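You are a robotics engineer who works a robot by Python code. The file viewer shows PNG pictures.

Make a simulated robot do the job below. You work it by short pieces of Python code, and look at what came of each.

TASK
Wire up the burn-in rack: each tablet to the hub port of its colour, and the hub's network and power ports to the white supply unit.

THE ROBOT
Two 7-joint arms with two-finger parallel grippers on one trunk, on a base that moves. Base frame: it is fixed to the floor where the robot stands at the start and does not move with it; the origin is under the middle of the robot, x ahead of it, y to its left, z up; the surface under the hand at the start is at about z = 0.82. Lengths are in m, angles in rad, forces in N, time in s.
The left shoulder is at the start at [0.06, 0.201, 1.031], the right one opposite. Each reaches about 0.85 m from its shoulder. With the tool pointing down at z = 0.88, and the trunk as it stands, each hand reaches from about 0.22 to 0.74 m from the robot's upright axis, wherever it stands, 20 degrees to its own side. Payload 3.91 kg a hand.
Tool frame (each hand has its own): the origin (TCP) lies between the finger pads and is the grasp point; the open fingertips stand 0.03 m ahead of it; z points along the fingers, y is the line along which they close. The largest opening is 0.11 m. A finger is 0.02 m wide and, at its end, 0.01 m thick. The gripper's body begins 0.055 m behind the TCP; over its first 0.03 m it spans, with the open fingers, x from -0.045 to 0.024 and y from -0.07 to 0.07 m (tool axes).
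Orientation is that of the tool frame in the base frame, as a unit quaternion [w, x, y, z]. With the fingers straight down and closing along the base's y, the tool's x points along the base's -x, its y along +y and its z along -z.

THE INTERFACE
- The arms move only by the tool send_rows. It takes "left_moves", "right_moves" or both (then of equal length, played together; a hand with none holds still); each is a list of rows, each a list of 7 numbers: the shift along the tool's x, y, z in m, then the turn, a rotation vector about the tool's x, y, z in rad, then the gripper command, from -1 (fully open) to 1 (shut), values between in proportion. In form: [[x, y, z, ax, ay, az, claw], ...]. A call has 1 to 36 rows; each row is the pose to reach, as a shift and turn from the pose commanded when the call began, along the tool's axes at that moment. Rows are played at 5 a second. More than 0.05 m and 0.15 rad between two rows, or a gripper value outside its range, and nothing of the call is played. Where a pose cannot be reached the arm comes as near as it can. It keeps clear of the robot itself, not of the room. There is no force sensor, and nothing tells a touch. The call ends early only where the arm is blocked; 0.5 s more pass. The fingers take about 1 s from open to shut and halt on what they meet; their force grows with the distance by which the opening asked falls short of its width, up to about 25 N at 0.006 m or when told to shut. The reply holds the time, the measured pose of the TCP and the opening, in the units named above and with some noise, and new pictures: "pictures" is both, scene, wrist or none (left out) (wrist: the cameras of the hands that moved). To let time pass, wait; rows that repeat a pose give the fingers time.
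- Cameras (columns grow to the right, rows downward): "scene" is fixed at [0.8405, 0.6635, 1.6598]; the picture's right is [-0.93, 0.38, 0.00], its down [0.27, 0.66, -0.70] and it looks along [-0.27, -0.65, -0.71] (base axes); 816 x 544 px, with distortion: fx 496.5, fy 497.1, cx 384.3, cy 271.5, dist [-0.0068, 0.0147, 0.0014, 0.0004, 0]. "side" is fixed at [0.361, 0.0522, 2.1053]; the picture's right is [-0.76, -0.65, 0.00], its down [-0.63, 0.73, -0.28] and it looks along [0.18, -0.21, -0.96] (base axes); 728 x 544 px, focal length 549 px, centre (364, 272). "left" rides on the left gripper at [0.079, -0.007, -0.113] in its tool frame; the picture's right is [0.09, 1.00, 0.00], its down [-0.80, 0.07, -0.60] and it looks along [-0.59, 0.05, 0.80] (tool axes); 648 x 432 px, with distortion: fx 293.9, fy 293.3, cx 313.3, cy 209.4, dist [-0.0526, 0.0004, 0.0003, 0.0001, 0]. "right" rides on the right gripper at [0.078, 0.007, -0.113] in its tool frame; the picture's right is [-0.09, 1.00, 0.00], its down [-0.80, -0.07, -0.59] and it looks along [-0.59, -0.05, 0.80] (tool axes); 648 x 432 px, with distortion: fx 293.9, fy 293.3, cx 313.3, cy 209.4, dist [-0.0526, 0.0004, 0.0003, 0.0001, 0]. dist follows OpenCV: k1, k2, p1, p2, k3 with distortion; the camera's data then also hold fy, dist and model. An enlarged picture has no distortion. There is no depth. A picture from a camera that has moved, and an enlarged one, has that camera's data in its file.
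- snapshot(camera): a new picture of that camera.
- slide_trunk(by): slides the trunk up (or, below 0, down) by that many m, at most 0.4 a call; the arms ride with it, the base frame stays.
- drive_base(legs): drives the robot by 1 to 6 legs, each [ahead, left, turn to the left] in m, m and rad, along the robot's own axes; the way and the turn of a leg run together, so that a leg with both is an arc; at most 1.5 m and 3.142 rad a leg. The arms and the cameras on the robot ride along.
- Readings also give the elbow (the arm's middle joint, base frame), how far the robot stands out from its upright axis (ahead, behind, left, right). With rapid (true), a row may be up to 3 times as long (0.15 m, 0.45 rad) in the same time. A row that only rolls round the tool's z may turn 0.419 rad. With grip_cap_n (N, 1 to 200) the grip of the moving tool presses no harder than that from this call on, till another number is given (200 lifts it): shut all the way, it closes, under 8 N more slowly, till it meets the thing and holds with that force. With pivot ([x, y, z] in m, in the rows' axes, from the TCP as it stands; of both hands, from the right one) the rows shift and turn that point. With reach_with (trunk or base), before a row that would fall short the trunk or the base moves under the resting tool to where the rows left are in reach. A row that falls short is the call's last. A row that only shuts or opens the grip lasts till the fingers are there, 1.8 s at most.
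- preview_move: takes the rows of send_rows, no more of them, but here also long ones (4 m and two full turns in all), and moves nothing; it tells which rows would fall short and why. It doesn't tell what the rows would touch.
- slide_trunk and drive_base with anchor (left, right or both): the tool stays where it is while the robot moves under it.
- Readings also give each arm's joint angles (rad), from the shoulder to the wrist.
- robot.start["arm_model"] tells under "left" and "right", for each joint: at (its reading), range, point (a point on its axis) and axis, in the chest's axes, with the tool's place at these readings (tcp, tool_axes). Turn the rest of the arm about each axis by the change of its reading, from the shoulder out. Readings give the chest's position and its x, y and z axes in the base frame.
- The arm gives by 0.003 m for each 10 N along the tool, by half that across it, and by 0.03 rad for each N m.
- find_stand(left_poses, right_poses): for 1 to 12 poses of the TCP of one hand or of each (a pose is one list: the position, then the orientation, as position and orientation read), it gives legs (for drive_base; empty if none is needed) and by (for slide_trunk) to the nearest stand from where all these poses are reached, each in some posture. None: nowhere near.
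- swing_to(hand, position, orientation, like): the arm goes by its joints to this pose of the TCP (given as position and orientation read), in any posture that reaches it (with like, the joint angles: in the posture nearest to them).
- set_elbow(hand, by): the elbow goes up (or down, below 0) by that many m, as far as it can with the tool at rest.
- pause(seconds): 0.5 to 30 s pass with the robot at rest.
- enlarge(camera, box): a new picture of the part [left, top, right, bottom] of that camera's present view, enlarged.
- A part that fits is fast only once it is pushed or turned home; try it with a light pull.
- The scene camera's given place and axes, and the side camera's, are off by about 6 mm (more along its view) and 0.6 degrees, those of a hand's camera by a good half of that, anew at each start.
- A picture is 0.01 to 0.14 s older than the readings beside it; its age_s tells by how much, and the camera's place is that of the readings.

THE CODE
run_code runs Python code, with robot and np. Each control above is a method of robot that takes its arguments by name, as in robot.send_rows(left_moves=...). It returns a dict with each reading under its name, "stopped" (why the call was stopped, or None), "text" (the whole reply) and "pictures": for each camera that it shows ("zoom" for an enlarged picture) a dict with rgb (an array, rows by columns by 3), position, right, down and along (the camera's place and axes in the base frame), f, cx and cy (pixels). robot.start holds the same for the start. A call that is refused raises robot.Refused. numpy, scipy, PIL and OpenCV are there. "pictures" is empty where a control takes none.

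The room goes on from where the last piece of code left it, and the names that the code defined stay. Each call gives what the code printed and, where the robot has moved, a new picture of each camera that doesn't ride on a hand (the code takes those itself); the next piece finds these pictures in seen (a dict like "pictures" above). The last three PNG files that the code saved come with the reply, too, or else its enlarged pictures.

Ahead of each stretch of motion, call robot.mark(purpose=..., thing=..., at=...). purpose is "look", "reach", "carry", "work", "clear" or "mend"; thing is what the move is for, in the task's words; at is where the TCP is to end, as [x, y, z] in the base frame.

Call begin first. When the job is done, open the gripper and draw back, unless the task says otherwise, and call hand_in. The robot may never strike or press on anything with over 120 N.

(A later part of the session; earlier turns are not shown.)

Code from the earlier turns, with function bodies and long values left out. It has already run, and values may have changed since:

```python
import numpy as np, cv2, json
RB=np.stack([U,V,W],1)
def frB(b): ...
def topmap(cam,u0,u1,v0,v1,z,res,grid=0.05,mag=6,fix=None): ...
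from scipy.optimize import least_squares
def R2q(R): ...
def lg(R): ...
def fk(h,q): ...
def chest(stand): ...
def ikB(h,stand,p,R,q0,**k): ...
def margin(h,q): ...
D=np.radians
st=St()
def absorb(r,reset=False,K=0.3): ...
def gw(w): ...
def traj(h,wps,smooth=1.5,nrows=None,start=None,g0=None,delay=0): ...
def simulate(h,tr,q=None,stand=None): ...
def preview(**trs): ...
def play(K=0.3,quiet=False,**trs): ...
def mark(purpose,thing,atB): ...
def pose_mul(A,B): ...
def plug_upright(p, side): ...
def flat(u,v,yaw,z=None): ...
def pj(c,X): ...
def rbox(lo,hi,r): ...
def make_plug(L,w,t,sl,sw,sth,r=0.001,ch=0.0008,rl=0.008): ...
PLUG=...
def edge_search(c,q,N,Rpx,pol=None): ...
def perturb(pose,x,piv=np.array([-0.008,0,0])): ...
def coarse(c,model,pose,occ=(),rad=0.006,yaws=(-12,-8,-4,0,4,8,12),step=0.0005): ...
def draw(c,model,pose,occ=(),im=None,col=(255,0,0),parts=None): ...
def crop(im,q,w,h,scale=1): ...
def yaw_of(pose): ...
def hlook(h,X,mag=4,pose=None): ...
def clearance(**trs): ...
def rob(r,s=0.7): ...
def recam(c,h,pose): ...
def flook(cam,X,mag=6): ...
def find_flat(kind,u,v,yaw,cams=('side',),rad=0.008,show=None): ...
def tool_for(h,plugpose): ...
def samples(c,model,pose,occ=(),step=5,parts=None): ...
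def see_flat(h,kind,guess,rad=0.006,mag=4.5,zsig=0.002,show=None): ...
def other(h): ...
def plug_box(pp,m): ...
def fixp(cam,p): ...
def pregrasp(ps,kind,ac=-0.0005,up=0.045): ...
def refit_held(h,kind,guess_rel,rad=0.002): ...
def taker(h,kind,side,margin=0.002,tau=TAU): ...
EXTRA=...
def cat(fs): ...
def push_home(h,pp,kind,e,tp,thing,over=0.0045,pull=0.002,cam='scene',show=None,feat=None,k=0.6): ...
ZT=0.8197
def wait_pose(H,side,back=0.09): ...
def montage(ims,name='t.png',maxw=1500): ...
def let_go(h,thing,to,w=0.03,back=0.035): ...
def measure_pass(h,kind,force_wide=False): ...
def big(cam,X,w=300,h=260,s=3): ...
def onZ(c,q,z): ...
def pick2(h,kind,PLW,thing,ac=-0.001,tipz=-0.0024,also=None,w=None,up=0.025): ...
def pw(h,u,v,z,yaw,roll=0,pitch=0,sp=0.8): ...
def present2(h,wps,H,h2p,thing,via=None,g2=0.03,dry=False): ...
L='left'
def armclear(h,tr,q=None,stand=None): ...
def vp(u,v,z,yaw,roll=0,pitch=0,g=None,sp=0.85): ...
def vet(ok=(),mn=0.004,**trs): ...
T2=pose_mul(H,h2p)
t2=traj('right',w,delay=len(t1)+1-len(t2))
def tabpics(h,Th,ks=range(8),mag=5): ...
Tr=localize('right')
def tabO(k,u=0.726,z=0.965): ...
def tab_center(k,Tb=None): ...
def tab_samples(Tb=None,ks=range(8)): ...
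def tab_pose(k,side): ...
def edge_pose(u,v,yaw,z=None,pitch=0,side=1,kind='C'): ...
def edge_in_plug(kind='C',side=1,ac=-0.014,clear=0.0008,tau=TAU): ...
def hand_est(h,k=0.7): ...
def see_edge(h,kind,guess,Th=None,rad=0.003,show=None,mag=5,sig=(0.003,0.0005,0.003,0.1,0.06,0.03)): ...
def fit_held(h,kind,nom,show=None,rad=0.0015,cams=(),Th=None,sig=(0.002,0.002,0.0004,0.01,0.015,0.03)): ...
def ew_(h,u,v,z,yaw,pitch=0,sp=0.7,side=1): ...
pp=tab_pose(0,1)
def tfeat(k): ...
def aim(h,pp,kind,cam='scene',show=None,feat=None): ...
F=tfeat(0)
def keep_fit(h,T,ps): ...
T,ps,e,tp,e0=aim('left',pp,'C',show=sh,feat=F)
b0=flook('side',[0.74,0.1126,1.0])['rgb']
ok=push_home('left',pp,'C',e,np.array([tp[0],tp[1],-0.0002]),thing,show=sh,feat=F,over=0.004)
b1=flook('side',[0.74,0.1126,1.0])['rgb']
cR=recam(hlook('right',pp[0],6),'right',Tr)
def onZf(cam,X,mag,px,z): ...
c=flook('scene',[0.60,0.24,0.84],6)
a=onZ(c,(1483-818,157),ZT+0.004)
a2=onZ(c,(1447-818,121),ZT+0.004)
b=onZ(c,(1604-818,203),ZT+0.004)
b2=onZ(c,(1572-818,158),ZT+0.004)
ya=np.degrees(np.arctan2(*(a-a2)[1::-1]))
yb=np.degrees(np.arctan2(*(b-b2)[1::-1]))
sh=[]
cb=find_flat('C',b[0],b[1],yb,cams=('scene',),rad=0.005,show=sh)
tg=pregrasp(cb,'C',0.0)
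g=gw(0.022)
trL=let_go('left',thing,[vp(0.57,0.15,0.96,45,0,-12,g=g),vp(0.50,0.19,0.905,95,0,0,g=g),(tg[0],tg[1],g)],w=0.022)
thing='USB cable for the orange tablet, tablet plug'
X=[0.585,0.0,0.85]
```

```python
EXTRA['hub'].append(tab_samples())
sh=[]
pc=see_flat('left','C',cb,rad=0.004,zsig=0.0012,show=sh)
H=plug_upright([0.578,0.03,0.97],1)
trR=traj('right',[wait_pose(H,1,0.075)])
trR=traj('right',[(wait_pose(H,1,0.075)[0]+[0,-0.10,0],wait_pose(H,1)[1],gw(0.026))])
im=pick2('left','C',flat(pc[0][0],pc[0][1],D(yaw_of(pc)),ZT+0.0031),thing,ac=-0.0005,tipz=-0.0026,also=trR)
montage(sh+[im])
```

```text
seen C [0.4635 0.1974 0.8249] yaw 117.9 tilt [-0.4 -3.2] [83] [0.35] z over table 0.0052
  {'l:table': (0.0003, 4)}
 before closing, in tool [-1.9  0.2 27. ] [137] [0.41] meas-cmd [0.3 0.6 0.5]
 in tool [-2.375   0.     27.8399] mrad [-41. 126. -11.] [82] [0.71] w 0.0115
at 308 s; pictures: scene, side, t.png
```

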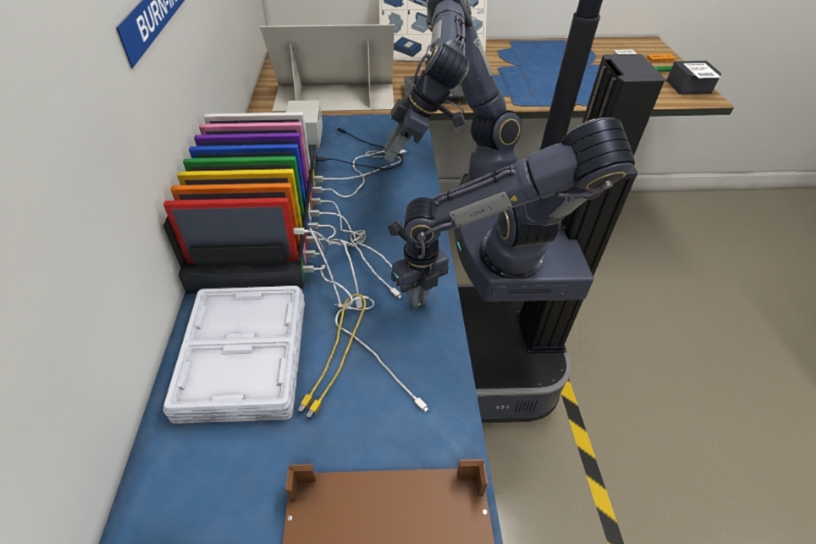

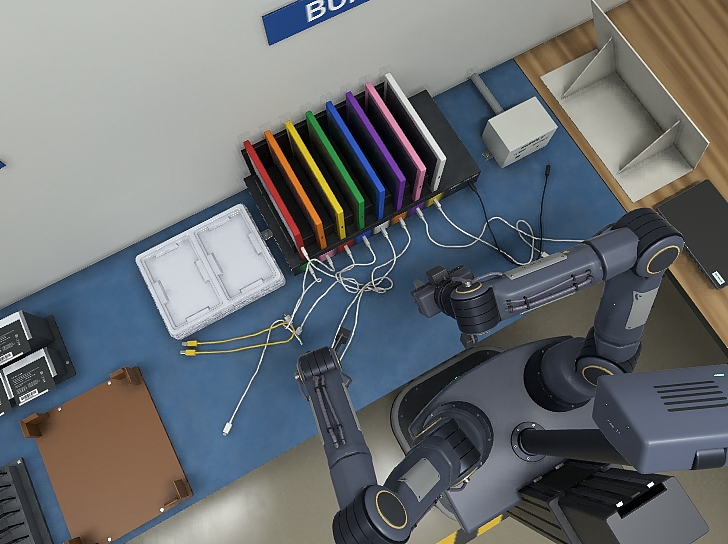

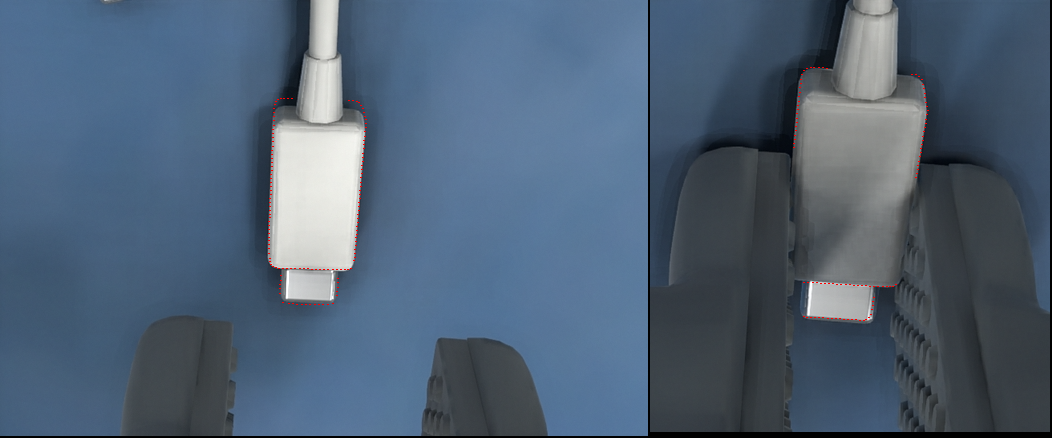

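```python
def makeC(L_,w,t,sl,sw,sth=0.00244,r=0.001):
    m=make_plug(L_,w,t,sl,sw,sth,r=r); shp=rbox([-0.003,-sw/2,-sth/2],[sl,sw/2,sth/2],0.001); shp[:,0]=np.maximum(shp[:,0],0)
    m['parts']=[m['parts'][0],('shell',shp)]; m['minlen']=2.5; return m
sh=[]
c=flook('side',[0.47,0.44,ZT]); 
montage([c['rgb']],'a.png')
q=seen['side']; 
g0=onZ(flook('side',[0.47,0.44,ZT],6),(364,272),ZT+0.004)
im=topmap('side',0.42,0.52,0.38,0.50,ZT+0.004,0.0002,grid=0.01,fix=fixp); montage([im],'a.png')
im=topmap('side',0.40,0.56,-0.60,-0.36,ZT+0.004,0.0003,grid=0.02,fix=fixp); montage([im],'b.png')
```

```text
at 308 s; pictures: a.png, b.png
```

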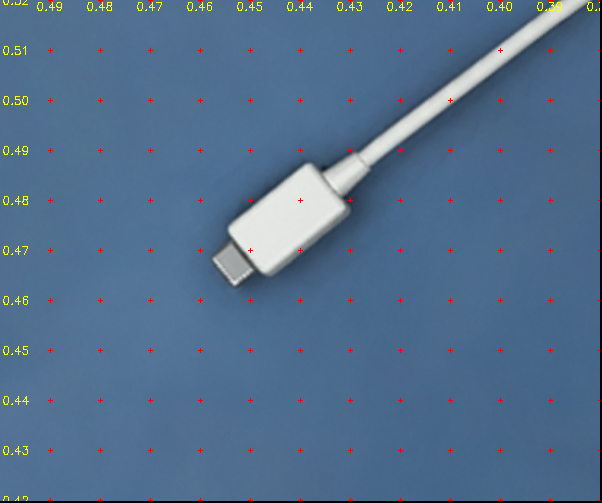

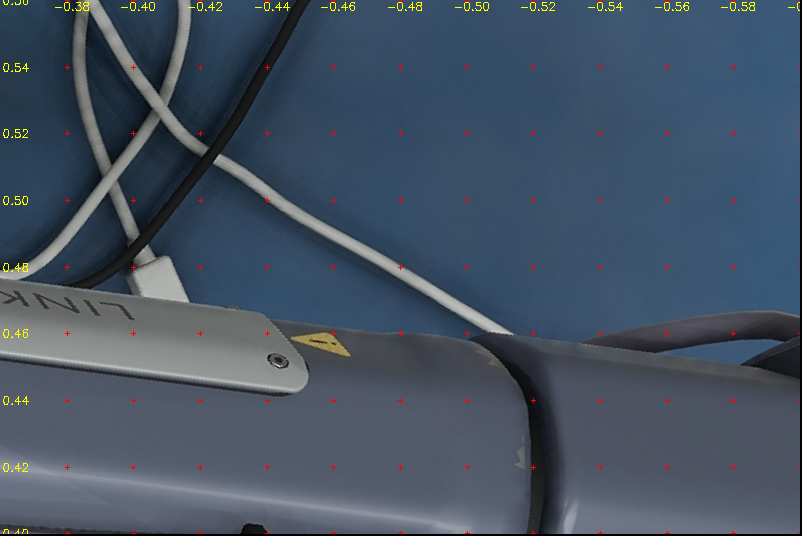

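```python
g6=flat(0.4695,0.4505,D(129),ZT+0.0035); cs=[flook('side',g6[0]),flook('scene',g6[0])]
for c in cs: c['step']=1.5
def dimfit(c,g):
    x=np.array([0.022,0.012,0.0065,0.0083,0,0,0.]); 
    for Rm in (0.0015,0.001,0.0006,0.0005):
        m=makeC(x[0],x[1],0.007,x[2],x[3]); ps=perturb(g,np.r_[x[4:6],0,0,0,x[6]]); X,N,nm=samples(c,m,ps); q=pj(c,X@ps[1].T+ps[0]); sc=c['f']/np.linalg.norm(ps[0]-c['C'])
        t,mg=edge_search(c,q,N,max(2,Rm*sc),np.where(nm=='body',-1,0)); Q=q+N*t[:,None]; w=np.minimum(1,mg/8); x0=x.copy(); b=nm=='body'
        def res(y):
            Y=X.copy(); Y[b,0]*=y[0]/x0[0]; Y[b,1]*=y[1]/x0[1]; Y[~b,0]*=y[2]/x0[2]; Y[~b,1]*=y[3]/x0[3]; p_=perturb(g,np.r_[y[4:6],0,0,0,y[6]])
            return rob(((pj(c,Y@p_[1].T+p_[0])-Q)*N).sum(1)*w)
        s=least_squares(res,x,x_scale=1e-3); x=s.x
    return x,np.median(np.abs(s.fun)),makeC(x[0],x[1],0.007,x[2],x[3]),perturb(g,np.r_[x[4:6],0,0,0,x[6]])
ims=[]
for c in cs:
    g=coarse(c,PLUG['C'],g6,rad=0.003); x,md,m_,ps_=dimfit(c,g); print(np.round(x*1e3,2),md); ims.append(crop(draw(c,m_,ps_),pj(c,ps_[0]-ps_[1][:,0]*0.008)[0],150,150,4))
montage(ims)
```

```text
[21.24 12.13  6.16  7.02 -0.21 -0.04 -6.4 ] 0.010446942907445295
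[21.46 12.09  5.93  6.55 -0.23 -0.3   8.97] 0.2454249491423153
at 308 s; pictures: t.png
```

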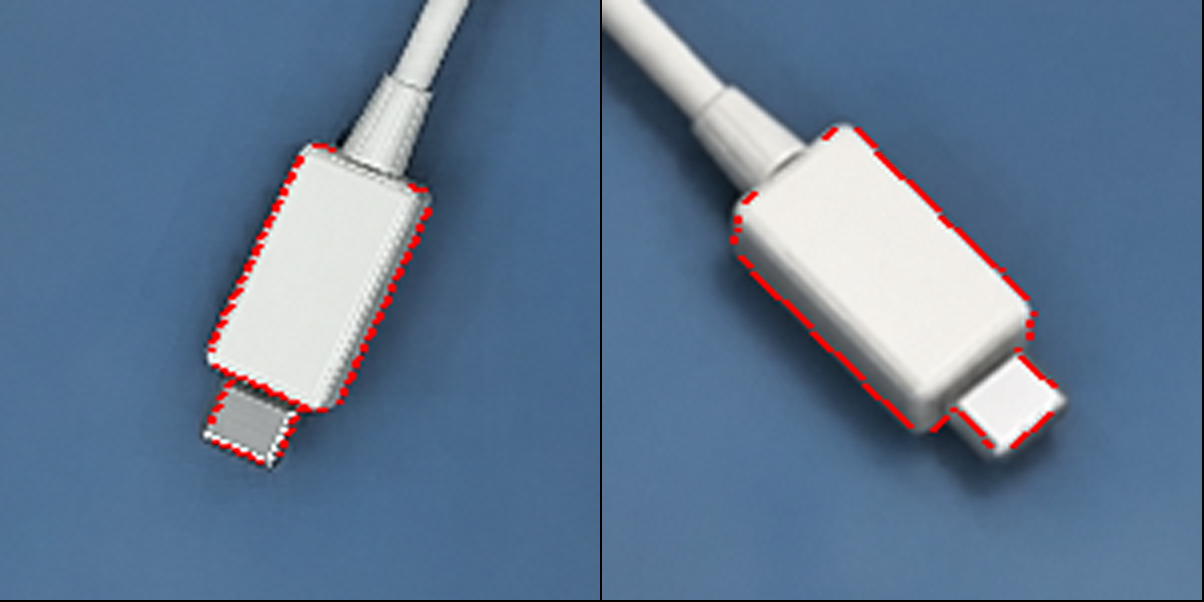

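```python
PLUG['C']=makeC(0.0213,0.0123,0.007,0.0065,0.0083)
im=refit_held('left','C',[-0.002,0,0.0275],rad=0.001)
h2p=taker('left','C',1)
wps=[pw(L,0.466,0.197,0.848,117,0,0,0.4),pw(L,0.52,0.195,0.91,88),pw(L,0.567,0.15,0.95,48,-18),pw(L,0.578,0.085,0.968,13,-58)]
def present3(h,wps,H,h2p,thing,g2=0.026,via=None,go=True):
    o=other(h); T2=pose_mul(H,h2p); w1=tool_for(h,H); tr1=traj(h,wps+[(w1[0],w1[1],None,0.7)])
    w=(via or [])+[(T2[0]-T2[1][:,2]*0.065,T2[1],gw(g2),0.6),(T2[0]-T2[1][:,2]*0.035,T2[1],gw(g2),0.4)]
    if not via and np.linalg.norm(st.cmd[o][0]-w[0][0])<0.02: w=w[1:]
    tr2=traj(o,w); tr2=traj(o,w,delay=max(0,len(tr1)+1-len(tr2))); trs={h:tr1,o:tr2}
    okv=vet(**trs)
    if not go: return trs
    assert okv; mark('carry',thing,tr1[-1][0]); play(K=0.15,quiet=True,**trs)
present3(L,wps,H,h2p,thing)
T,ps,ims=measure_pass('left','C'); print(st.passok)
montage([im]+ims)
```

```text
in tool [-2.1162  0.     27.455 ] mrad [-7. 83. -9.] [84] [0.46] w 0.0115
  {'left': (30, 0.0, 0.46, 0.1, array([ 1.25,  1.53,  1.89,  1.71, -0.41,  1.26,  0.47])), 'right': (31, 0.0, 0.42, 0.07, array([-0.66,  0.84,  0.8 ,  1.33, -1.15,  1.54,  1.52]))} {'hands': (0.0161, 30), 'l:table': (0.0057, 0)} {'left': {'table': (-0.045, 29)}, 'right': {}} every row is in reach
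Traceback (most recent call last):
  File "code141", line 13, in <module>
    present3(L,wps,H,h2p,thing)
    ~~~~~~~~^^^^^^^^^^^^^^^^^^^
  File "code141", line 12, in present3
    assert okv; mark('carry',thing,tr1[-1][0]); play(K=0.15,quiet=True,**trs)
           ^^^
AssertionError
at 308 s; pictures: scene, side, 1035_zoom.png
```

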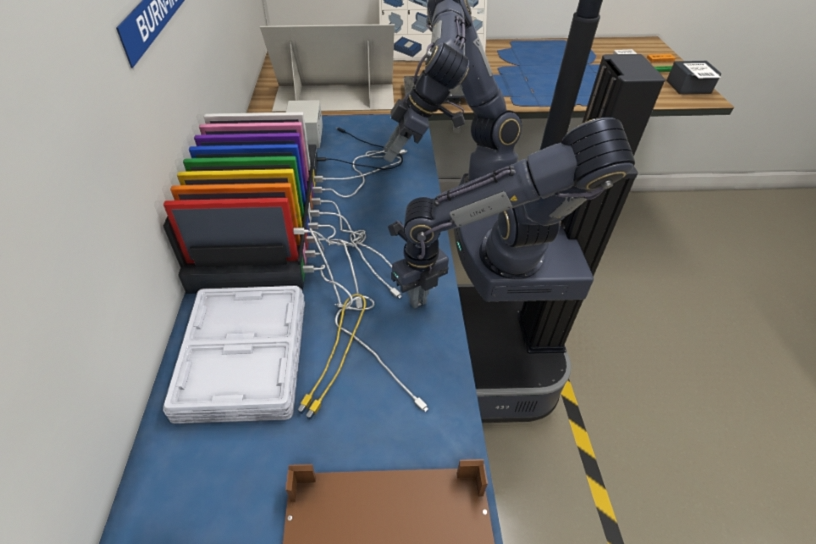

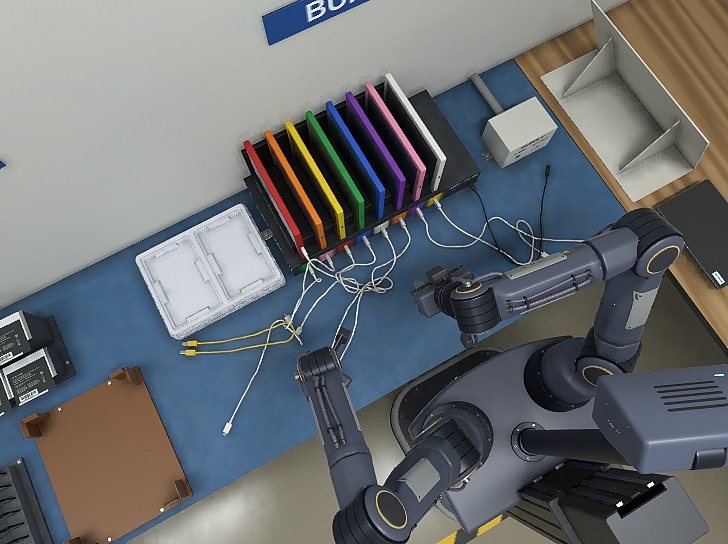

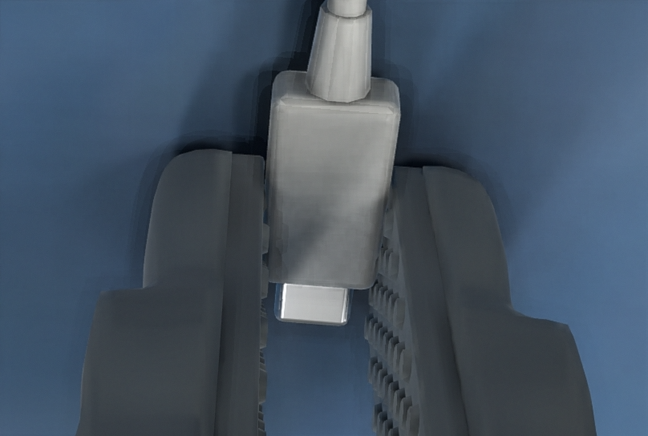

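```python
def elbow_to(h,dz,q=None,pose=None):
    q=np.array(st.q[h] if q is None else q); p,R=pose or st.cmd[h]; z0=ikB(h,st.stand,p,R,q,n=8,null=0)[2][3][2]
    for it in range(300):
        pp_,RR,pts,axs=fk(h,q); J=np.vstack([np.cross(axs,pp_-pts).T,0.3*axs.T]); n=np.linalg.svd(J)[2][-1]
        dzq=np.array([np.cross(axs[i],pts[3]-pts[i])[2] if i<3 else 0 for i in range(7)])@n
        q2,e,P=ikB(h,st.stand,p,R,q+0.02*n*np.sign(dzq*dz),n=8,null=0)
        if abs(dzq)<0.01 or margin(h,q2)<0.1: break
        q=q2
        if abs(P[3][2]-z0)>=abs(dz): break
    return q,P[3]
print(ikB(L,st.stand,*st.cmd[L],st.q[L])[2][3])
trs=present3(L,wps,H,h2p,thing,go=False)
for dz in (0.05,0.1,0.15):
    q,el=elbow_to(L,dz); s_=simulate(L,trs[L],q=q); print(dz,np.round(q,2),np.round(el,3),s_,armclear(L,trs[L],q=q),ikB(L,st.stand,*trs[L][-1][:2],s_['q'])[2][3])
```

```text
[0.1985 0.2355 1.2152]
  {'left': (30, 0.0, 0.46, 0.1, array([ 1.25,  1.53,  1.89,  1.71, -0.41,  1.26,  0.47])), 'right': (31, 0.0, 0.42, 0.07, array([-0.66,  0.84,  0.8 ,  1.33, -1.15,  1.54,  1.52]))} {'hands': (0.0161, 30), 'l:table': (0.0057, 0)} {'left': {'table': (-0.045, 29)}, 'right': {}} every row is in reach
0.05 [ 1.28  0.07  0.97  2.12 -0.49  0.93  2.02] [0.213 0.188 1.241] {'rows': 30, 'err': np.float64(0.0), 'margin': np.float64(0.55), 'dq': np.float64(0.14), 'q': array([ 1.24,  0.86,  1.21,  1.71,  0.44,  1.27, -0.29])} {} [0.2905 0.3559 1.0549]
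0.1 [ 1.28  0.07  0.97  2.12 -0.49  0.93  2.02] [0.213 0.188 1.241] {'rows': 30, 'err': np.float64(0.0), 'margin': np.float64(0.55), 'dq': np.float64(0.14), 'q': array([ 1.24,  0.86,  1.21,  1.71,  0.44,  1.27, -0.29])} {} [0.2905 0.3559 1.0549]
0.15 [ 1.28  0.07  0.97  2.12 -0.49  0.93  2.02] [0.213 0.188 1.241] {'rows': 30, 'err': np.float64(0.0), 'margin': np.float64(0.55), 'dq': np.float64(0.14), 'q': array([ 1.24,  0.86,  1.21,  1.71,  0.44,  1.27, -0.29])} {} [0.2905 0.3559 1.0549]
at 308 s; pictures: scene, side
```

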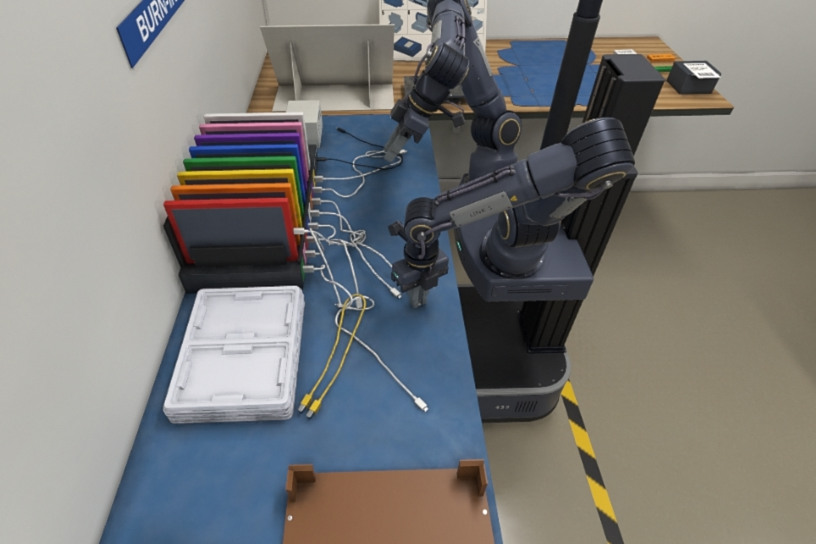

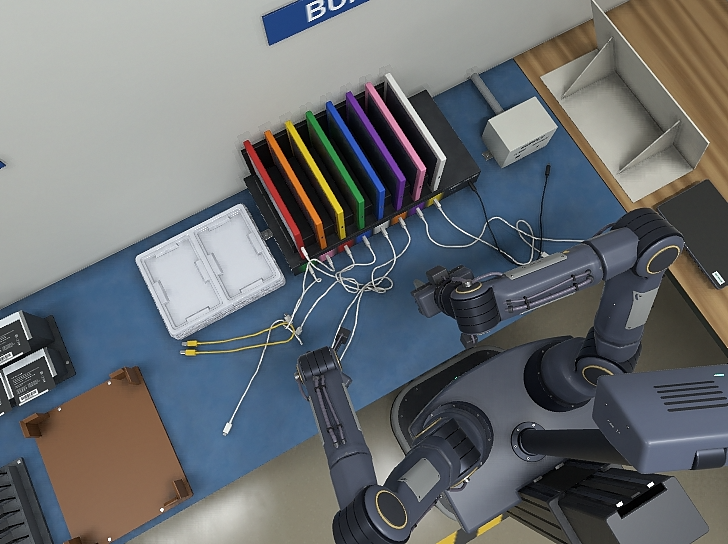

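```python
mark('carry',thing,tool_for(L,H)[0]); play(K=0,quiet=True,left=traj(L,wps[:1],smooth=0.8))
r=robot.set_elbow(hand='left',by=0.025); absorb(r,K=0); print(r['stopped'],np.round(st.q[L],2),np.round((st.meas[L][0]-st.cmd[L][0])*1e3,1))
trs=present3(L,wps[1:],H,h2p,thing,go=False)
```

```text
None [ 2.19  0.04  1.91  2.07 -0.44  1.02  1.98] [-0.3 -1.5  1. ]
  {'left': (29, 0.0, 0.34, 0.28, array([ 1.27,  1.47,  1.83,  1.71, -0.34,  1.23,  0.41])), 'right': (30, 0.0, 0.42, 0.07, array([-0.67,  0.84,  0.8 ,  1.33, -1.15,  1.54,  1.52]))} {'hands': (0.0161, 29), 'l:table': (0.0297, 0)} {'left': {'table': (-0.013, 28)}, 'right': {}} every row is in reach
at 310 s; pictures: scene, side
```

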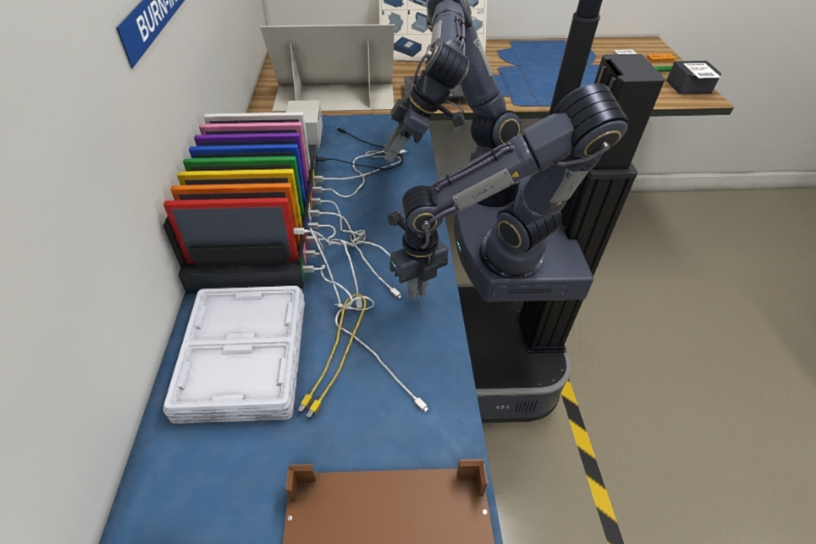

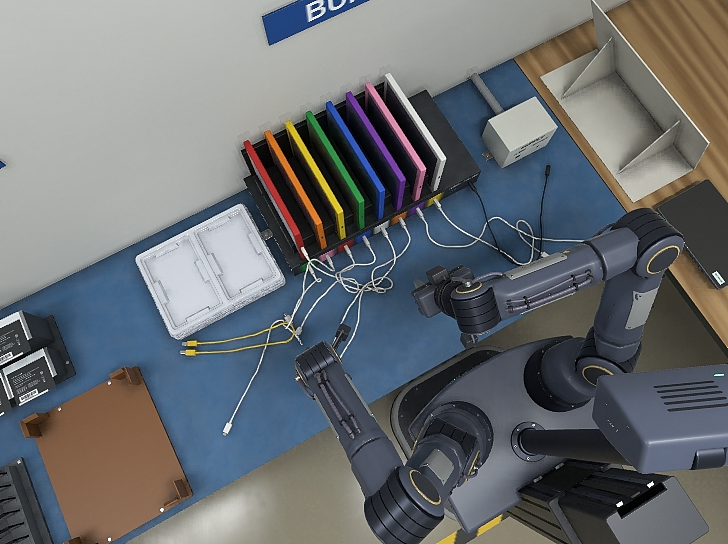

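```python
q=st.q[L]; tr=trs[L]
for i,(p,R,g) in enumerate(tr):
    q,e_,P=ikB(L,st.stand,p,R,q,n=20)
    if i%3==0 or i==len(tr)-1: print(i,np.round(p,3),np.round(q,2),np.round(P[3],3))
    if i==17: q17=q.copy()
for dz in (0.08,0.12,0.16):
    q,el=elbow_to(L,dz,q17,tr[17][:2]); s_=simulate(L,tr[18:],q=q); print(dz,np.round(q,2),np.round(el,3),s_,armclear(L,tr[18:],q=q),ikB(L,st.stand,*tr[-1][:2],s_['q'])[2][3])
```

```text
0 [0.471 0.195 0.88 ] [ 1.91  0.04  1.64  2.06 -0.44  1.04  1.95] [0.202 0.18  1.243]
3 [0.502 0.194 0.917] [ 1.54  0.18  1.46  1.9  -0.56  1.25  1.81] [0.208 0.225 1.221]
6 [0.528 0.185 0.945] [ 1.48  0.26  1.53  1.81 -0.61  1.33  1.58] [0.215 0.247 1.207]
9 [0.544 0.169 0.961] [ 1.54  0.34  1.68  1.79 -0.62  1.3   1.35] [0.21  0.268 1.191]
12 [0.559 0.153 0.976] [ 1.52  0.46  1.76  1.76 -0.64  1.3   1.14] [0.215 0.298 1.163]
15 [0.563 0.137 0.978] [ 1.52  0.66  1.84  1.77 -0.6   1.26  0.96] [0.217 0.338 1.111]
18 [0.567 0.121 0.981] [ 1.47  0.86  1.86  1.75 -0.55  1.26  0.77] [0.231 0.368 1.049]
21 [0.571 0.105 0.982] [ 1.4   1.06  1.87  1.72 -0.49  1.28  0.6 ] [0.257 0.382 0.985]
24 [0.573 0.082 0.976] [ 1.34  1.25  1.85  1.72 -0.42  1.25  0.52] [0.279 0.383 0.922]
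27 [0.576 0.06  0.971] [ 1.28  1.45  1.83  1.71 -0.35  1.23  0.42] [0.303 0.369 0.859]
28 [0.576 0.057 0.97 ] [ 1.27  1.47  1.83  1.71 -0.34  1.23  0.41] [0.306 0.366 0.852]
0.08 [ 1.58  0.51  1.66  1.76 -0.22  1.14  0.53] [0.204 0.309 1.151] {'rows': 11, 'err': np.float64(0.0), 'margin': np.float64(0.7), 'dq': np.float64(0.07), 'q': array([ 1.31,  1.23,  1.6 ,  1.71, -0.03,  1.18,  0.13])} {} [0.2895 0.3803 0.9322]
0.12 [1.59 0.34 1.52 1.76 0.01 1.12 0.32] [0.204 0.268 1.191] {'rows': 11, 'err': np.float64(0.0), 'margin': np.float64(0.69), 'dq': np.float64(0.08), 'q': array([ 1.3 ,  1.08,  1.46,  1.71,  0.17,  1.19, -0.04])} {} [0.286  0.3771 0.9824]
0.16 [1.33 0.13 1.05 1.76 0.3  1.15 0.06] [0.217 0.207 1.231] {'rows': 11, 'err': np.float64(0.0), 'margin': np.float64(0.71), 'dq': np.float64(0.08), 'q': array([ 1.21,  0.8 ,  1.13,  1.71,  0.51,  1.3 , -0.35])} {} [0.2936 0.3466 1.073 ]
at 310 s; pictures: none, as the robot has not moved
```

```python
p,R=tr[17][:2]
play(K=0,quiet=True,left=traj(L,[wps[1],wps[2],(p,R,None,0.7)]))
r=robot.set_elbow(hand='left',by=0.15); absorb(r,K=0); print(r['stopped'],np.round(st.q[L],2),np.round((st.meas[L][0]-st.cmd[L][0])*1e3,1))
present3(L,wps[3:],H,h2p,thing)
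T,ps,ims=measure_pass('left','C'); print(st.passok,np.round(st.q[L],2))
montage(ims)
```

```text
None [ 2.26 -0.39  1.55  1.76  0.83  1.44 -0.39] [-0.3  0.7  0.3]
  {'left': (12, 0.348, 0.01, 0.11, array([ 2.24, -0.76,  1.93,  1.87,  1.28,  2.  , -1.19])), 'right': (13, 0.0, 0.41, 0.07, array([-0.67,  0.84,  0.8 ,  1.33, -1.15,  1.54,  1.52]))} {'hands': (0.0161, 12)} {'left': {}, 'right': {}} left hand would fall short: row 2, 3, 4, 5, 6, 7, 8, 9, 10, 11, 12, 13 (row 2: joint 1 at its end (1 is at the shoulder); short by 0.006 m and 0.105 rad; another posture of the arm reaches the last pose; with reach_with the robot looks for a place from which the rows are in reach)
Traceback (most recent call last):
  File "code145", line 4, in <module>
    present3(L,wps[3:],H,h2p,thing)
    ~~~~~~~~^^^^^^^^^^^^^^^^^^^^^^^
  File "code141", line 12, in present3
    assert okv; mark('carry',thing,tr1[-1][0]); play(K=0.15,quiet=True,**trs)
           ^^^
AssertionError
at 315 s; pictures: scene, side
```

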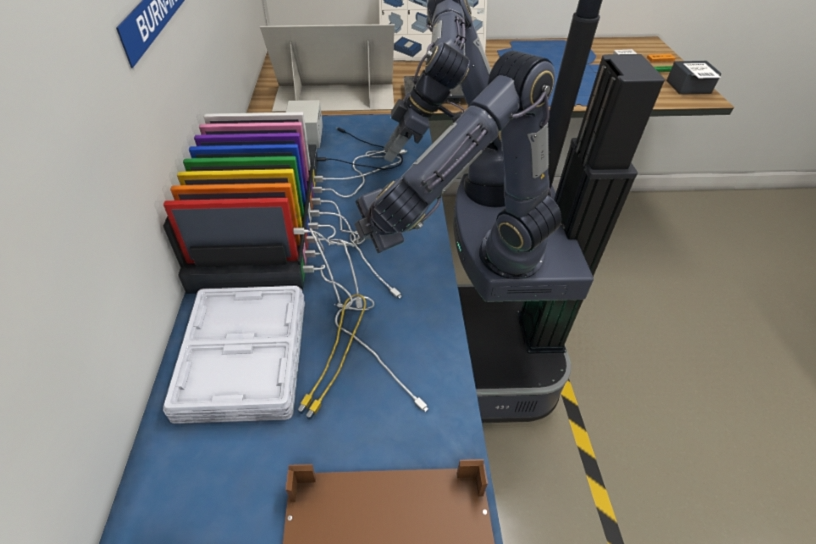

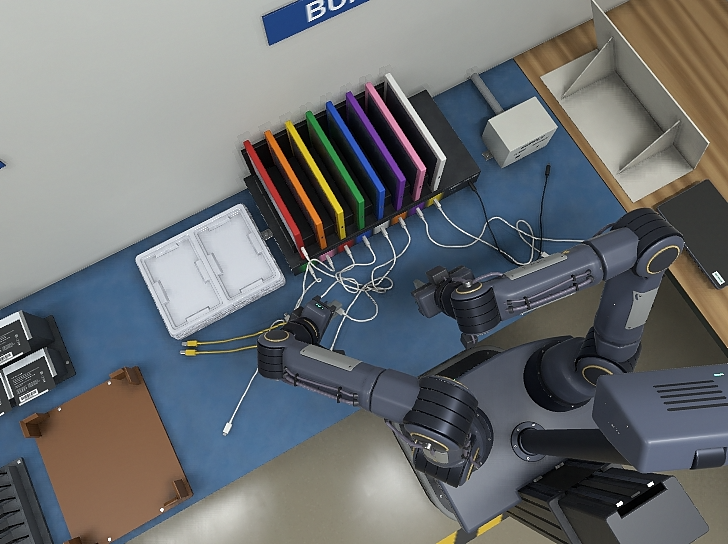

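```python
print([k for k in st.log[-1][3].keys()])
print(np.round(st.log[-1][3]['left']['joints'] if 'left' in st.log[-1][3] and isinstance(st.log[-1][3]['left'],dict) and 'joints' in st.log[-1][3]['left'] else 0,2))
print(r['text'])
q=np.array(st.q[L]); p,R=st.cmd[L]; nprev=None; tr=traj(L,wps[3:]+[tool_for(L,H)+(None,0.7)])
for it in range(130):
    pp_,RR,pts,axs=fk(L,q); J=np.vstack([np.cross(axs,pp_-pts).T,0.3*axs.T]); n=np.linalg.svd(J)[2][-1]
    n=n*np.sign(n@nprev if nprev is not None else -n[0]); nprev=n
    q,e_,P=ikB(L,st.stand,p,R,q+0.025*n,n=8,null=0)
    if it%8==0: s_=simulate(L,tr,q=q); print(np.round(q,2),np.round(P[3],3),s_['err'],s_['q'],np.round(ikB(L,st.stand,*tr[-1][:2],s_['q'])[2][3],3))
```

```text
['stopped', 'text', 'time_s', 'left_position', 'left_orientation', 'left_grip_width', 'left_joint angles', 'left_elbow', 'right_position', 'right_orientation', 'right_grip_width', 'right_joint angles', 'right_elbow', "left joints allow a turn about the tool's z of", 'trunk travel left (down, up)', 'robot x, y, heading', 'stands out', 'chest position', 'chest axes', 'pictures']
0
time_s: 315.0
left_position: [0.574, -0.082, 0.9802]
left_orientation: [-0.004, -0.066, 0.933, -0.353]
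left_grip_width: 0.0115
left_joint angles: [2.257, -0.393, 1.552, 1.763, 0.827, 1.438, -0.394]
left_elbow: [0.2937, -0.0432, 1.2603]
left hand out of reach, approached as far as the arm can: row 1
right_position: [0.4493, -0.2476, 1.0539]
right_orientation: [0.257, 0.174, 0.949, -0.047]
right_grip_width: 0.0259
right_joint angles: [-0.443, 0.531, 0.908, 1.599, -1.011, 1.508, 1.457]
right_elbow: [0.2018, -0.4848, 1.2294]
trunk travel left (down, up): [-0.375, 0.215]
robot x, y, heading: [0.0837, -0.193, -0.365]
stands out: [0.448, 0.287, 0.463, 0.294]
chest position: [0.086, -0.1924, 0.9301]
chest axes: [[0.935, -0.3547, -0.0014], [0.3547, 0.935, -0.0006], [0.0016, 0.0001, 1.0]]
[ 2.24 -0.39  1.58  1.76  0.82  1.43 -0.39] [0.286 0.066 1.259] 0.348 [ 2.24 -0.76  1.93  1.87  1.28  2.   -1.19] [ 0.352 -0.035  1.223]
[ 2.24 -0.35  1.62  1.76  0.78  1.4  -0.36] [0.278 0.077 1.26 ] 0.348 [ 2.24 -0.76  1.93  1.87  1.28  2.   -1.19] [ 0.352 -0.035  1.223]
[ 2.24 -0.34  1.62  1.76  0.78  1.4  -0.35] [0.277 0.079 1.26 ] 0.348 [ 2.24 -0.76  1.93  1.87  1.28  2.   -1.19] [ 0.352 -0.035  1.223]
[ 2.24 -0.34  1.62  1.76  0.78  1.4  -0.35] [0.277 0.079 1.26 ] 0.348 [ 2.24 -0.76  1.93  1.87  1.28  2.   -1.19] [ 0.352 -0.035  1.223]
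[ 2.24 -0.34  1.62  1.76  0.78  1.4  -0.35] [0.277 0.079 1.26 ] 0.348 [ 2.24 -0.76  1.93  1.87  1.28  2.   -1.19] [ 0.352 -0.035  1.223]
[ 2.24 -0.34  1.62  1.76  0.78  1.4  -0.35] [0.277 0.079 1.26 ] 0.348 [ 2.24 -0.76  1.93  1.87  1.28  2.   -1.19] [ 0.352 -0.035  1.223]
[ 2.24 -0.34  1.62  1.76  0.78  1.4  -0.35] [0.277 0.079 1.26 ] 0.348 [ 2.24 -0.76  1.93  1.87  1.28  2.   -1.19] [ 0.352 -0.035  1.223]
[ 2.24 -0.34  1.62  1.76  0.78  1.4  -0.35] [0.277 0.079 1.26 ] 0.348 [ 2.24 -0.76  1.93  1.87  1.28  2.   -1.19] [ 0.352 -0.035  1.223]
[ 2.24 -0.34  1.62  1.76  0.78  1.4  -0.35] [0.277 0.079 1.26 ] 0.348 [ 2.24 -0.76  1.93  1.87  1.28  2.   -1.19] [ 0.352 -0.035  1.223]
[ 2.24 -0.34  1.62  1.76  0.78  1.4  -0.35] [0.277 0.079 1.26 ] 0.348 [ 2.24 -0.76  1.93  1.87  1.28  2.   -1.19] [ 0.352 -0.035  1.223]
[ 2.24 -0.34  1.62  1.76  0.78  1.4  -0.35] [0.277 0.079 1.26 ] 0.348 [ 2.24 -0.76  1.93  1.87  1.28  2.   -1.19] [ 0.352 -0.035  1.223]
[ 2.24 -0.34  1.62  1.76  0.78  1.4  -0.35] [0.277 0.079 1.26 ] 0.348 [ 2.24 -0.76  1.93  1.87  1.28  2.   -1.19] [ 0.352 -0.035  1.223]
[ 2.24 -0.34  1.62  1.76  0.78  1.4  -0.35] [0.277 0.079 1.26 ] 0.348 [ 2.24 -0.76  1.93  1.87  1.28  2.   -1.19] [ 0.352 -0.035  1.223]
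[ 2.24 -0.34  1.62  1.76  0.78  1.4  -0.35] [0.277 0.079 1.26 ] 0.348 [ 2.24 -0.76  1.93  1.87  1.28  2.   -1.19] [ 0.352 -0.035  1.223]
[ 2.24 -0.34  1.62  1.76  0.78  1.4  -0.35] [0.277 0.079 1.26 ] 0.348 [ 2.24 -0.76  1.93  1.87  1.28  2.   -1.19] [ 0.352 -0.035  1.223]
[ 2.24 -0.34  1.62  1.76  0.78  1.4  -0.35] [0.277 0.079 1.26 ] 0.348 [ 2.24 -0.76  1.93  1.87  1.28  2.   -1.19] [ 0.352 -0.035  1.223]
[ 2.24 -0.34  1.62  1.76  0.78  1.4  -0.35] [0.277 0.079 1.26 ] 0.348 [ 2.24 -0.76  1.93  1.87  1.28  2.   -1.19] [ 0.352 -0.035  1.223]
at 315 s; pictures: none, as the robot has not moved
```

```python
print(st.log[-1][3]['left_joint angles'])
def fkB(h,q,stand=None):
    Rc,tc=chest(stand or st.stand); p,R,pts,axs=fk(h,q); return Rc@p+tc,Rc@R,pts@Rc.T+tc
def jpath(h,q0,q1,n=16):
    return [fkB(h,np.array(q0)+(np.array(q1)-np.array(q0))*s) for s in np.linspace(0,1,n+1)]
tgt=tool_for(L,H)
for like in ([1.21,0.8,1.13,1.71,0.51,1.3,-0.35],[1.3,1.08,1.46,1.71,0.17,1.19,-0.04],[1.0,0.6,0.8,1.71,0.8,1.4,-0.55]):
    q1,e_,P=ikB(L,st.stand,*tgt,like,n=30,null=0); J=jpath(L,st.q[L],q1); print(np.round(q1,2),round(e_,4),np.round(P[3],3))
    for p,R,P in J[::2]:
        pl=pose_mul((p,R),st.held[L]); print('   ',np.round(pl[0],3),'yaw %.0f pitch %.0f'%(yaw_of(pl),np.degrees(np.arcsin(pl[1][2,0]))),'z_tool',np.round(R[:,2],2),'elbow',np.round(P[3],2))
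    print(clearance(left=[(p,R,1.0) for p,R,P in J]))
```

```text
[2.257, -0.394, 1.548, 1.765, 0.829, 1.44, -0.398]
[ 1.21  0.8   1.13  1.71  0.51  1.3  -0.35] 0.0 [0.294 0.346 1.073]
    [0.574 0.111 0.96 ] yaw 28 pitch -3 z_tool [ 0.27 -0.6  -0.75] elbow [0.29 0.07 1.26]
    [0.569 0.109 0.993] yaw 25 pitch 1 z_tool [ 0.33 -0.66 -0.67] elbow [0.25 0.1  1.26]
    [0.563 0.108 1.016] yaw 23 pitch 4 z_tool [ 0.35 -0.73 -0.58] elbow [0.22 0.14 1.26]
    [0.56  0.108 1.029] yaw 21 pitch 5 z_tool [ 0.35 -0.8  -0.49] elbow [0.2  0.19 1.24]
    [0.559 0.106 1.032] yaw 18 pitch 6 z_tool [ 0.32 -0.87 -0.38] elbow [0.2  0.23 1.22]
    [0.562 0.099 1.026] yaw 15 pitch 5 z_tool [ 0.27 -0.92 -0.28] elbow [0.2  0.27 1.19]
    [0.567 0.085 1.013] yaw 11 pitch 4 z_tool [ 0.2  -0.96 -0.18] elbow [0.22 0.31 1.15]
    [0.574 0.063 0.994] yaw 6 pitch 2 z_tool [ 0.11 -0.99 -0.09] elbow [0.25 0.33 1.11]
    [0.578 0.03  0.97 ] yaw 0 pitch -0 z_tool [ 0. -1. -0.] elbow [0.29 0.35 1.07]
{}
[ 1.3   1.08  1.46  1.71  0.17  1.19 -0.04] 0.0 [0.286 0.377 0.982]
    [0.574 0.111 0.96 ] yaw 28 pitch -3 z_tool [ 0.27 -0.6  -0.75] elbow [0.29 0.07 1.26]
    [0.565 0.109 0.99 ] yaw 25 pitch -0 z_tool [ 0.31 -0.67 -0.68] elbow [0.24 0.11 1.26]
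    [0.557 0.108 1.011] yaw 22 pitch 2 z_tool [ 0.32 -0.74 -0.59] elbow [0.21 0.16 1.25]
    [0.552 0.108 1.021] yaw 20 pitch 3 z_tool [ 0.31 -0.81 -0.5 ] elbow [0.19 0.21 1.23]
    [0.551 0.106 1.023] yaw 17 pitch 3 z_tool [ 0.28 -0.87 -0.4 ] elbow [0.18 0.27 1.19]
    [0.555 0.1   1.017] yaw 13 pitch 3 z_tool [ 0.24 -0.92 -0.3 ] elbow [0.19 0.31 1.15]
    [0.562 0.086 1.005] yaw 9 pitch 3 z_tool [ 0.17 -0.96 -0.2 ] elbow [0.21 0.35 1.1 ]
    [0.57  0.063 0.989] yaw 5 pitch 1 z_tool [ 0.09 -0.99 -0.1 ] elbow [0.25 0.37 1.04]
    [0.578 0.03  0.97 ] yaw -0 pitch -0 z_tool [-0. -1. -0.] elbow [0.29 0.38 0.98]
{}
[ 1.01  0.62  0.77  1.71  0.74  1.44 -0.55] 0.0 [0.312 0.304 1.131]
    [0.574 0.111 0.96 ] yaw 28 pitch -3 z_tool [ 0.27 -0.6  -0.75] elbow [0.29 0.07 1.26]
    [0.569 0.108 0.997] yaw 25 pitch 2 z_tool [ 0.34 -0.66 -0.67] elbow [0.25 0.09 1.26]
    [0.564 0.107 1.023] yaw 23 pitch 5 z_tool [ 0.37 -0.73 -0.57] elbow [0.22 0.13 1.26]
    [0.56  0.107 1.038] yaw 21 pitch 7 z_tool [ 0.37 -0.81 -0.47] elbow [0.21 0.16 1.25]
    [0.559 0.105 1.042] yaw 18 pitch 8 z_tool [ 0.34 -0.87 -0.36] elbow [0.2  0.2  1.23]
    [0.562 0.099 1.036] yaw 15 pitch 7 z_tool [ 0.28 -0.93 -0.26] elbow [0.21 0.24 1.21]
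    [0.568 0.085 1.02 ] yaw 11 pitch 5 z_tool [ 0.2  -0.97 -0.16] elbow [0.24 0.27 1.19]
    [0.574 0.062 0.998] yaw 6 pitch 3 z_tool [ 0.11 -0.99 -0.07] elbow [0.27 0.29 1.16]
    [0.578 0.03  0.97 ] yaw 0 pitch 0 z_tool [ 0. -1. -0.] elbow [0.31 0.3  1.13]
{}
at 315 s; pictures: none, as the robot has not moved
```

```python
def swing(h,pose,like):
    r=robot.swing_to(hand=h,position=[float(x) for x in frB(pose[0])],orientation=[float(x) for x in R2q(RB@pose[1])],like=[float(x) for x in like])
    st.cmd[h]=(np.array(pose[0]),pose[1]); absorb(r,K=0.3); print('swing',r['stopped'],np.round(st.q[h],2),np.round((st.meas[h][0]-pose[0])*1e3,1),np.round(lg(st.meas[h][1]@pose[1].T)*1e3)); return r
print(np.round(R2q(RB@st.meas[L][1]),3),r['left_orientation'],frB(st.meas[L][0]))
q1,e_,P=ikB(L,st.stand,*tgt,[1.21,0.8,1.13,1.71,0.51,1.3,-0.35],n=30,null=0)
mark('carry',thing,tgt[0]); swing(L,tgt,q1)
T2=pose_mul(H,h2p); t2=traj('right',[(T2[0]-T2[1][:,2]*0.065,T2[1],gw(0.026),0.8),(T2[0]-T2[1][:,2]*0.035,T2[1],gw(0.026),0.5)])
assert vet(right=t2); play(K=0.15,quiet=True,right=t2)
T,ps,ims=measure_pass('left','C'); print(st.passok)
montage(ims)
```

```text
[-0.004 -0.066  0.933 -0.353] [-0.004, -0.066, 0.933, -0.353] [ 0.574  -0.082   0.9802]
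Traceback (most recent call last):
  File "code148", line 6, in <module>
    mark('carry',thing,tgt[0]); swing(L,tgt,q1)
                                ~~~~~^^^^^^^^^^
  File "code148", line 2, in swing
    r=robot.swing_to(hand=h,position=[float(x) for x in frB(pose[0])],orientation=[float(x) for x in R2q(RB@pose[1])],like=[float(x) for x in like])
Refused: it found no way there; nothing moved
at 315 s; pictures: scene, side
```

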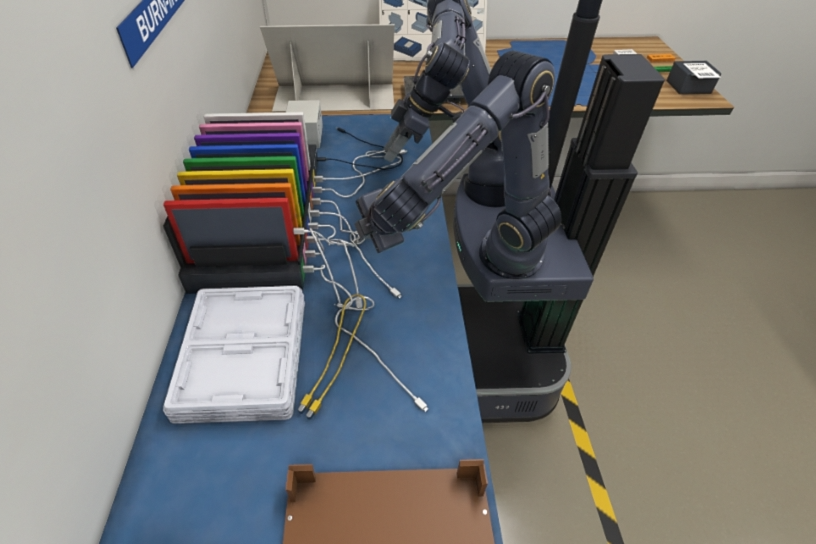

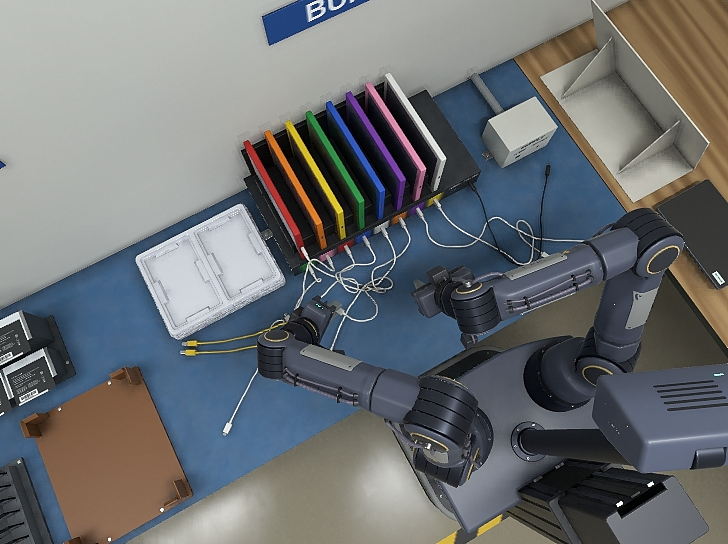

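```python
w=pw(L,0.575,0.085,0.985,5,-78); tg2=(w[0],w[1])
q1,e_,P=ikB(L,st.stand,*tg2,[1.21,0.8,1.13,1.71,0.51,1.3,-0.35],n=30,null=0); J=jpath(L,st.q[L],q1); print(np.round(q1,2),e_,[np.round(pose_mul((p,R),st.held[L])[0],3) for p,R,P in J[::4]])
try:
    swing(L,tg2,q1); done=True
except robot.Refused as ex:
    print(ex); done=False
```

```text
[ 1.32  0.61  1.14  1.64  0.46  1.39 -0.27] 2.299283264140798e-09 [array([0.574, 0.111, 0.96 ]), array([0.563, 0.112, 1.012]), array([0.556, 0.117, 1.032]), array([0.561, 0.112, 1.021]), array([0.575, 0.085, 0.985])]
it found no way there; nothing moved
at 315 s; pictures: scene, side
```

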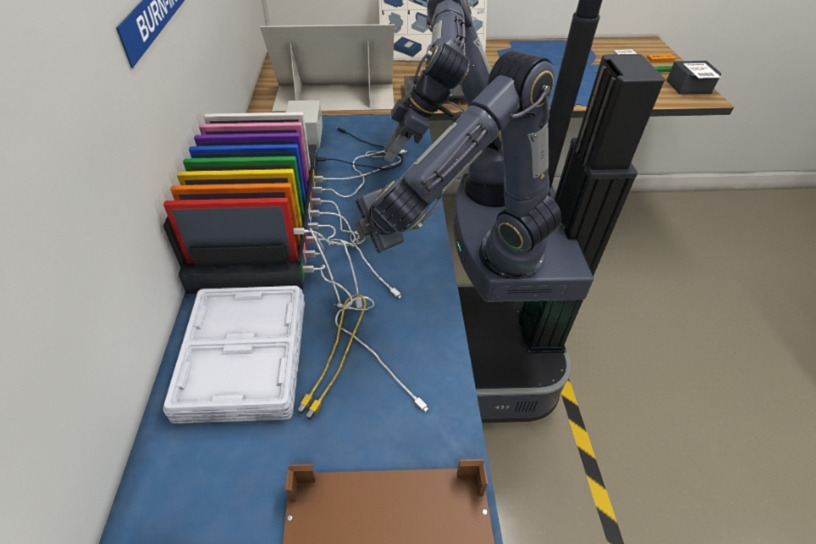

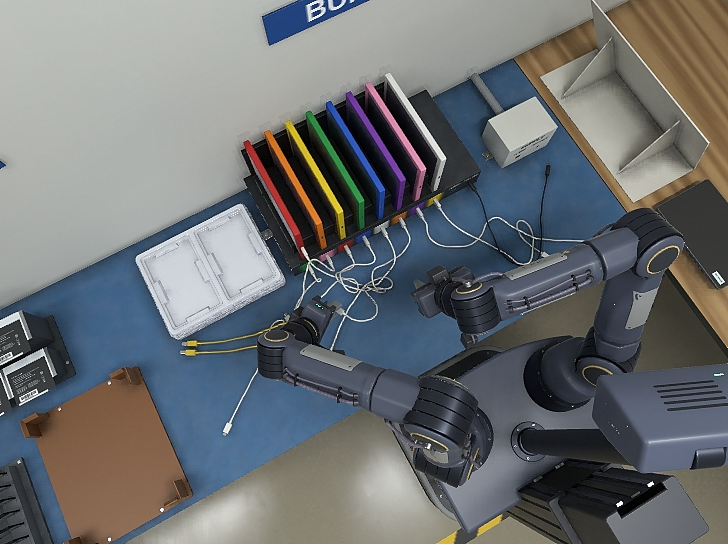

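```python
q=np.array(st.q[L]); Rc,tc=chest(st.stand); pp_,RR,pts,axs=fk(L,q); J=np.vstack([np.cross(axs,pp_-pts).T,axs.T]); Ji=np.linalg.pinv(J)
print('dq1 per m (u,v,z):',np.round(Ji[0,:3],2),'per rad',np.round(Ji[0,3:],2)); print('null',np.round(np.linalg.svd(J)[2][-1],2))
print('dq2',np.round(Ji[1],2))
p,R=st.cmd[L]
for d in ([0,-0.04,0],[0,-0.04,0.01],[0.02,-0.04,0]):
    t=traj(L,[(p+np.array(d),R,None,0.6)]); print(d,simulate(L,t),preview(left=t),clearance(left=t))
```

```text
dq1 per m (u,v,z): [ 5.63  4.64 -3.15] per rad [-1.09  0.7  -0.95]
null [-0.03  0.52  0.45  0.   -0.47 -0.41  0.38]
dq2 [-2.06  0.36  0.71 -0.24 -0.49  0.04]
[0, -0.04, 0] {'rows': 4, 'err': np.float64(0.0066), 'margin': np.float64(0.01), 'dq': np.float64(0.07), 'q': array([ 2.1 , -0.34,  1.56,  1.83,  0.79,  1.32, -0.28])} every row is in reach {}
[0, -0.04, 0.01] {'rows': 4, 'err': np.float64(0.0038), 'margin': np.float64(0.01), 'dq': np.float64(0.08), 'q': array([ 2.06, -0.31,  1.56,  1.81,  0.75,  1.31, -0.23])} every row is in reach {}
[0.02, -0.04, 0] {'rows': 4, 'err': np.float64(0.0153), 'margin': np.float64(0.01), 'dq': np.float64(0.04), 'q': array([ 2.21, -0.49,  1.58,  1.77,  0.92,  1.42, -0.35])} every row is in reach {}
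at 315 s; pictures: scene, side
```

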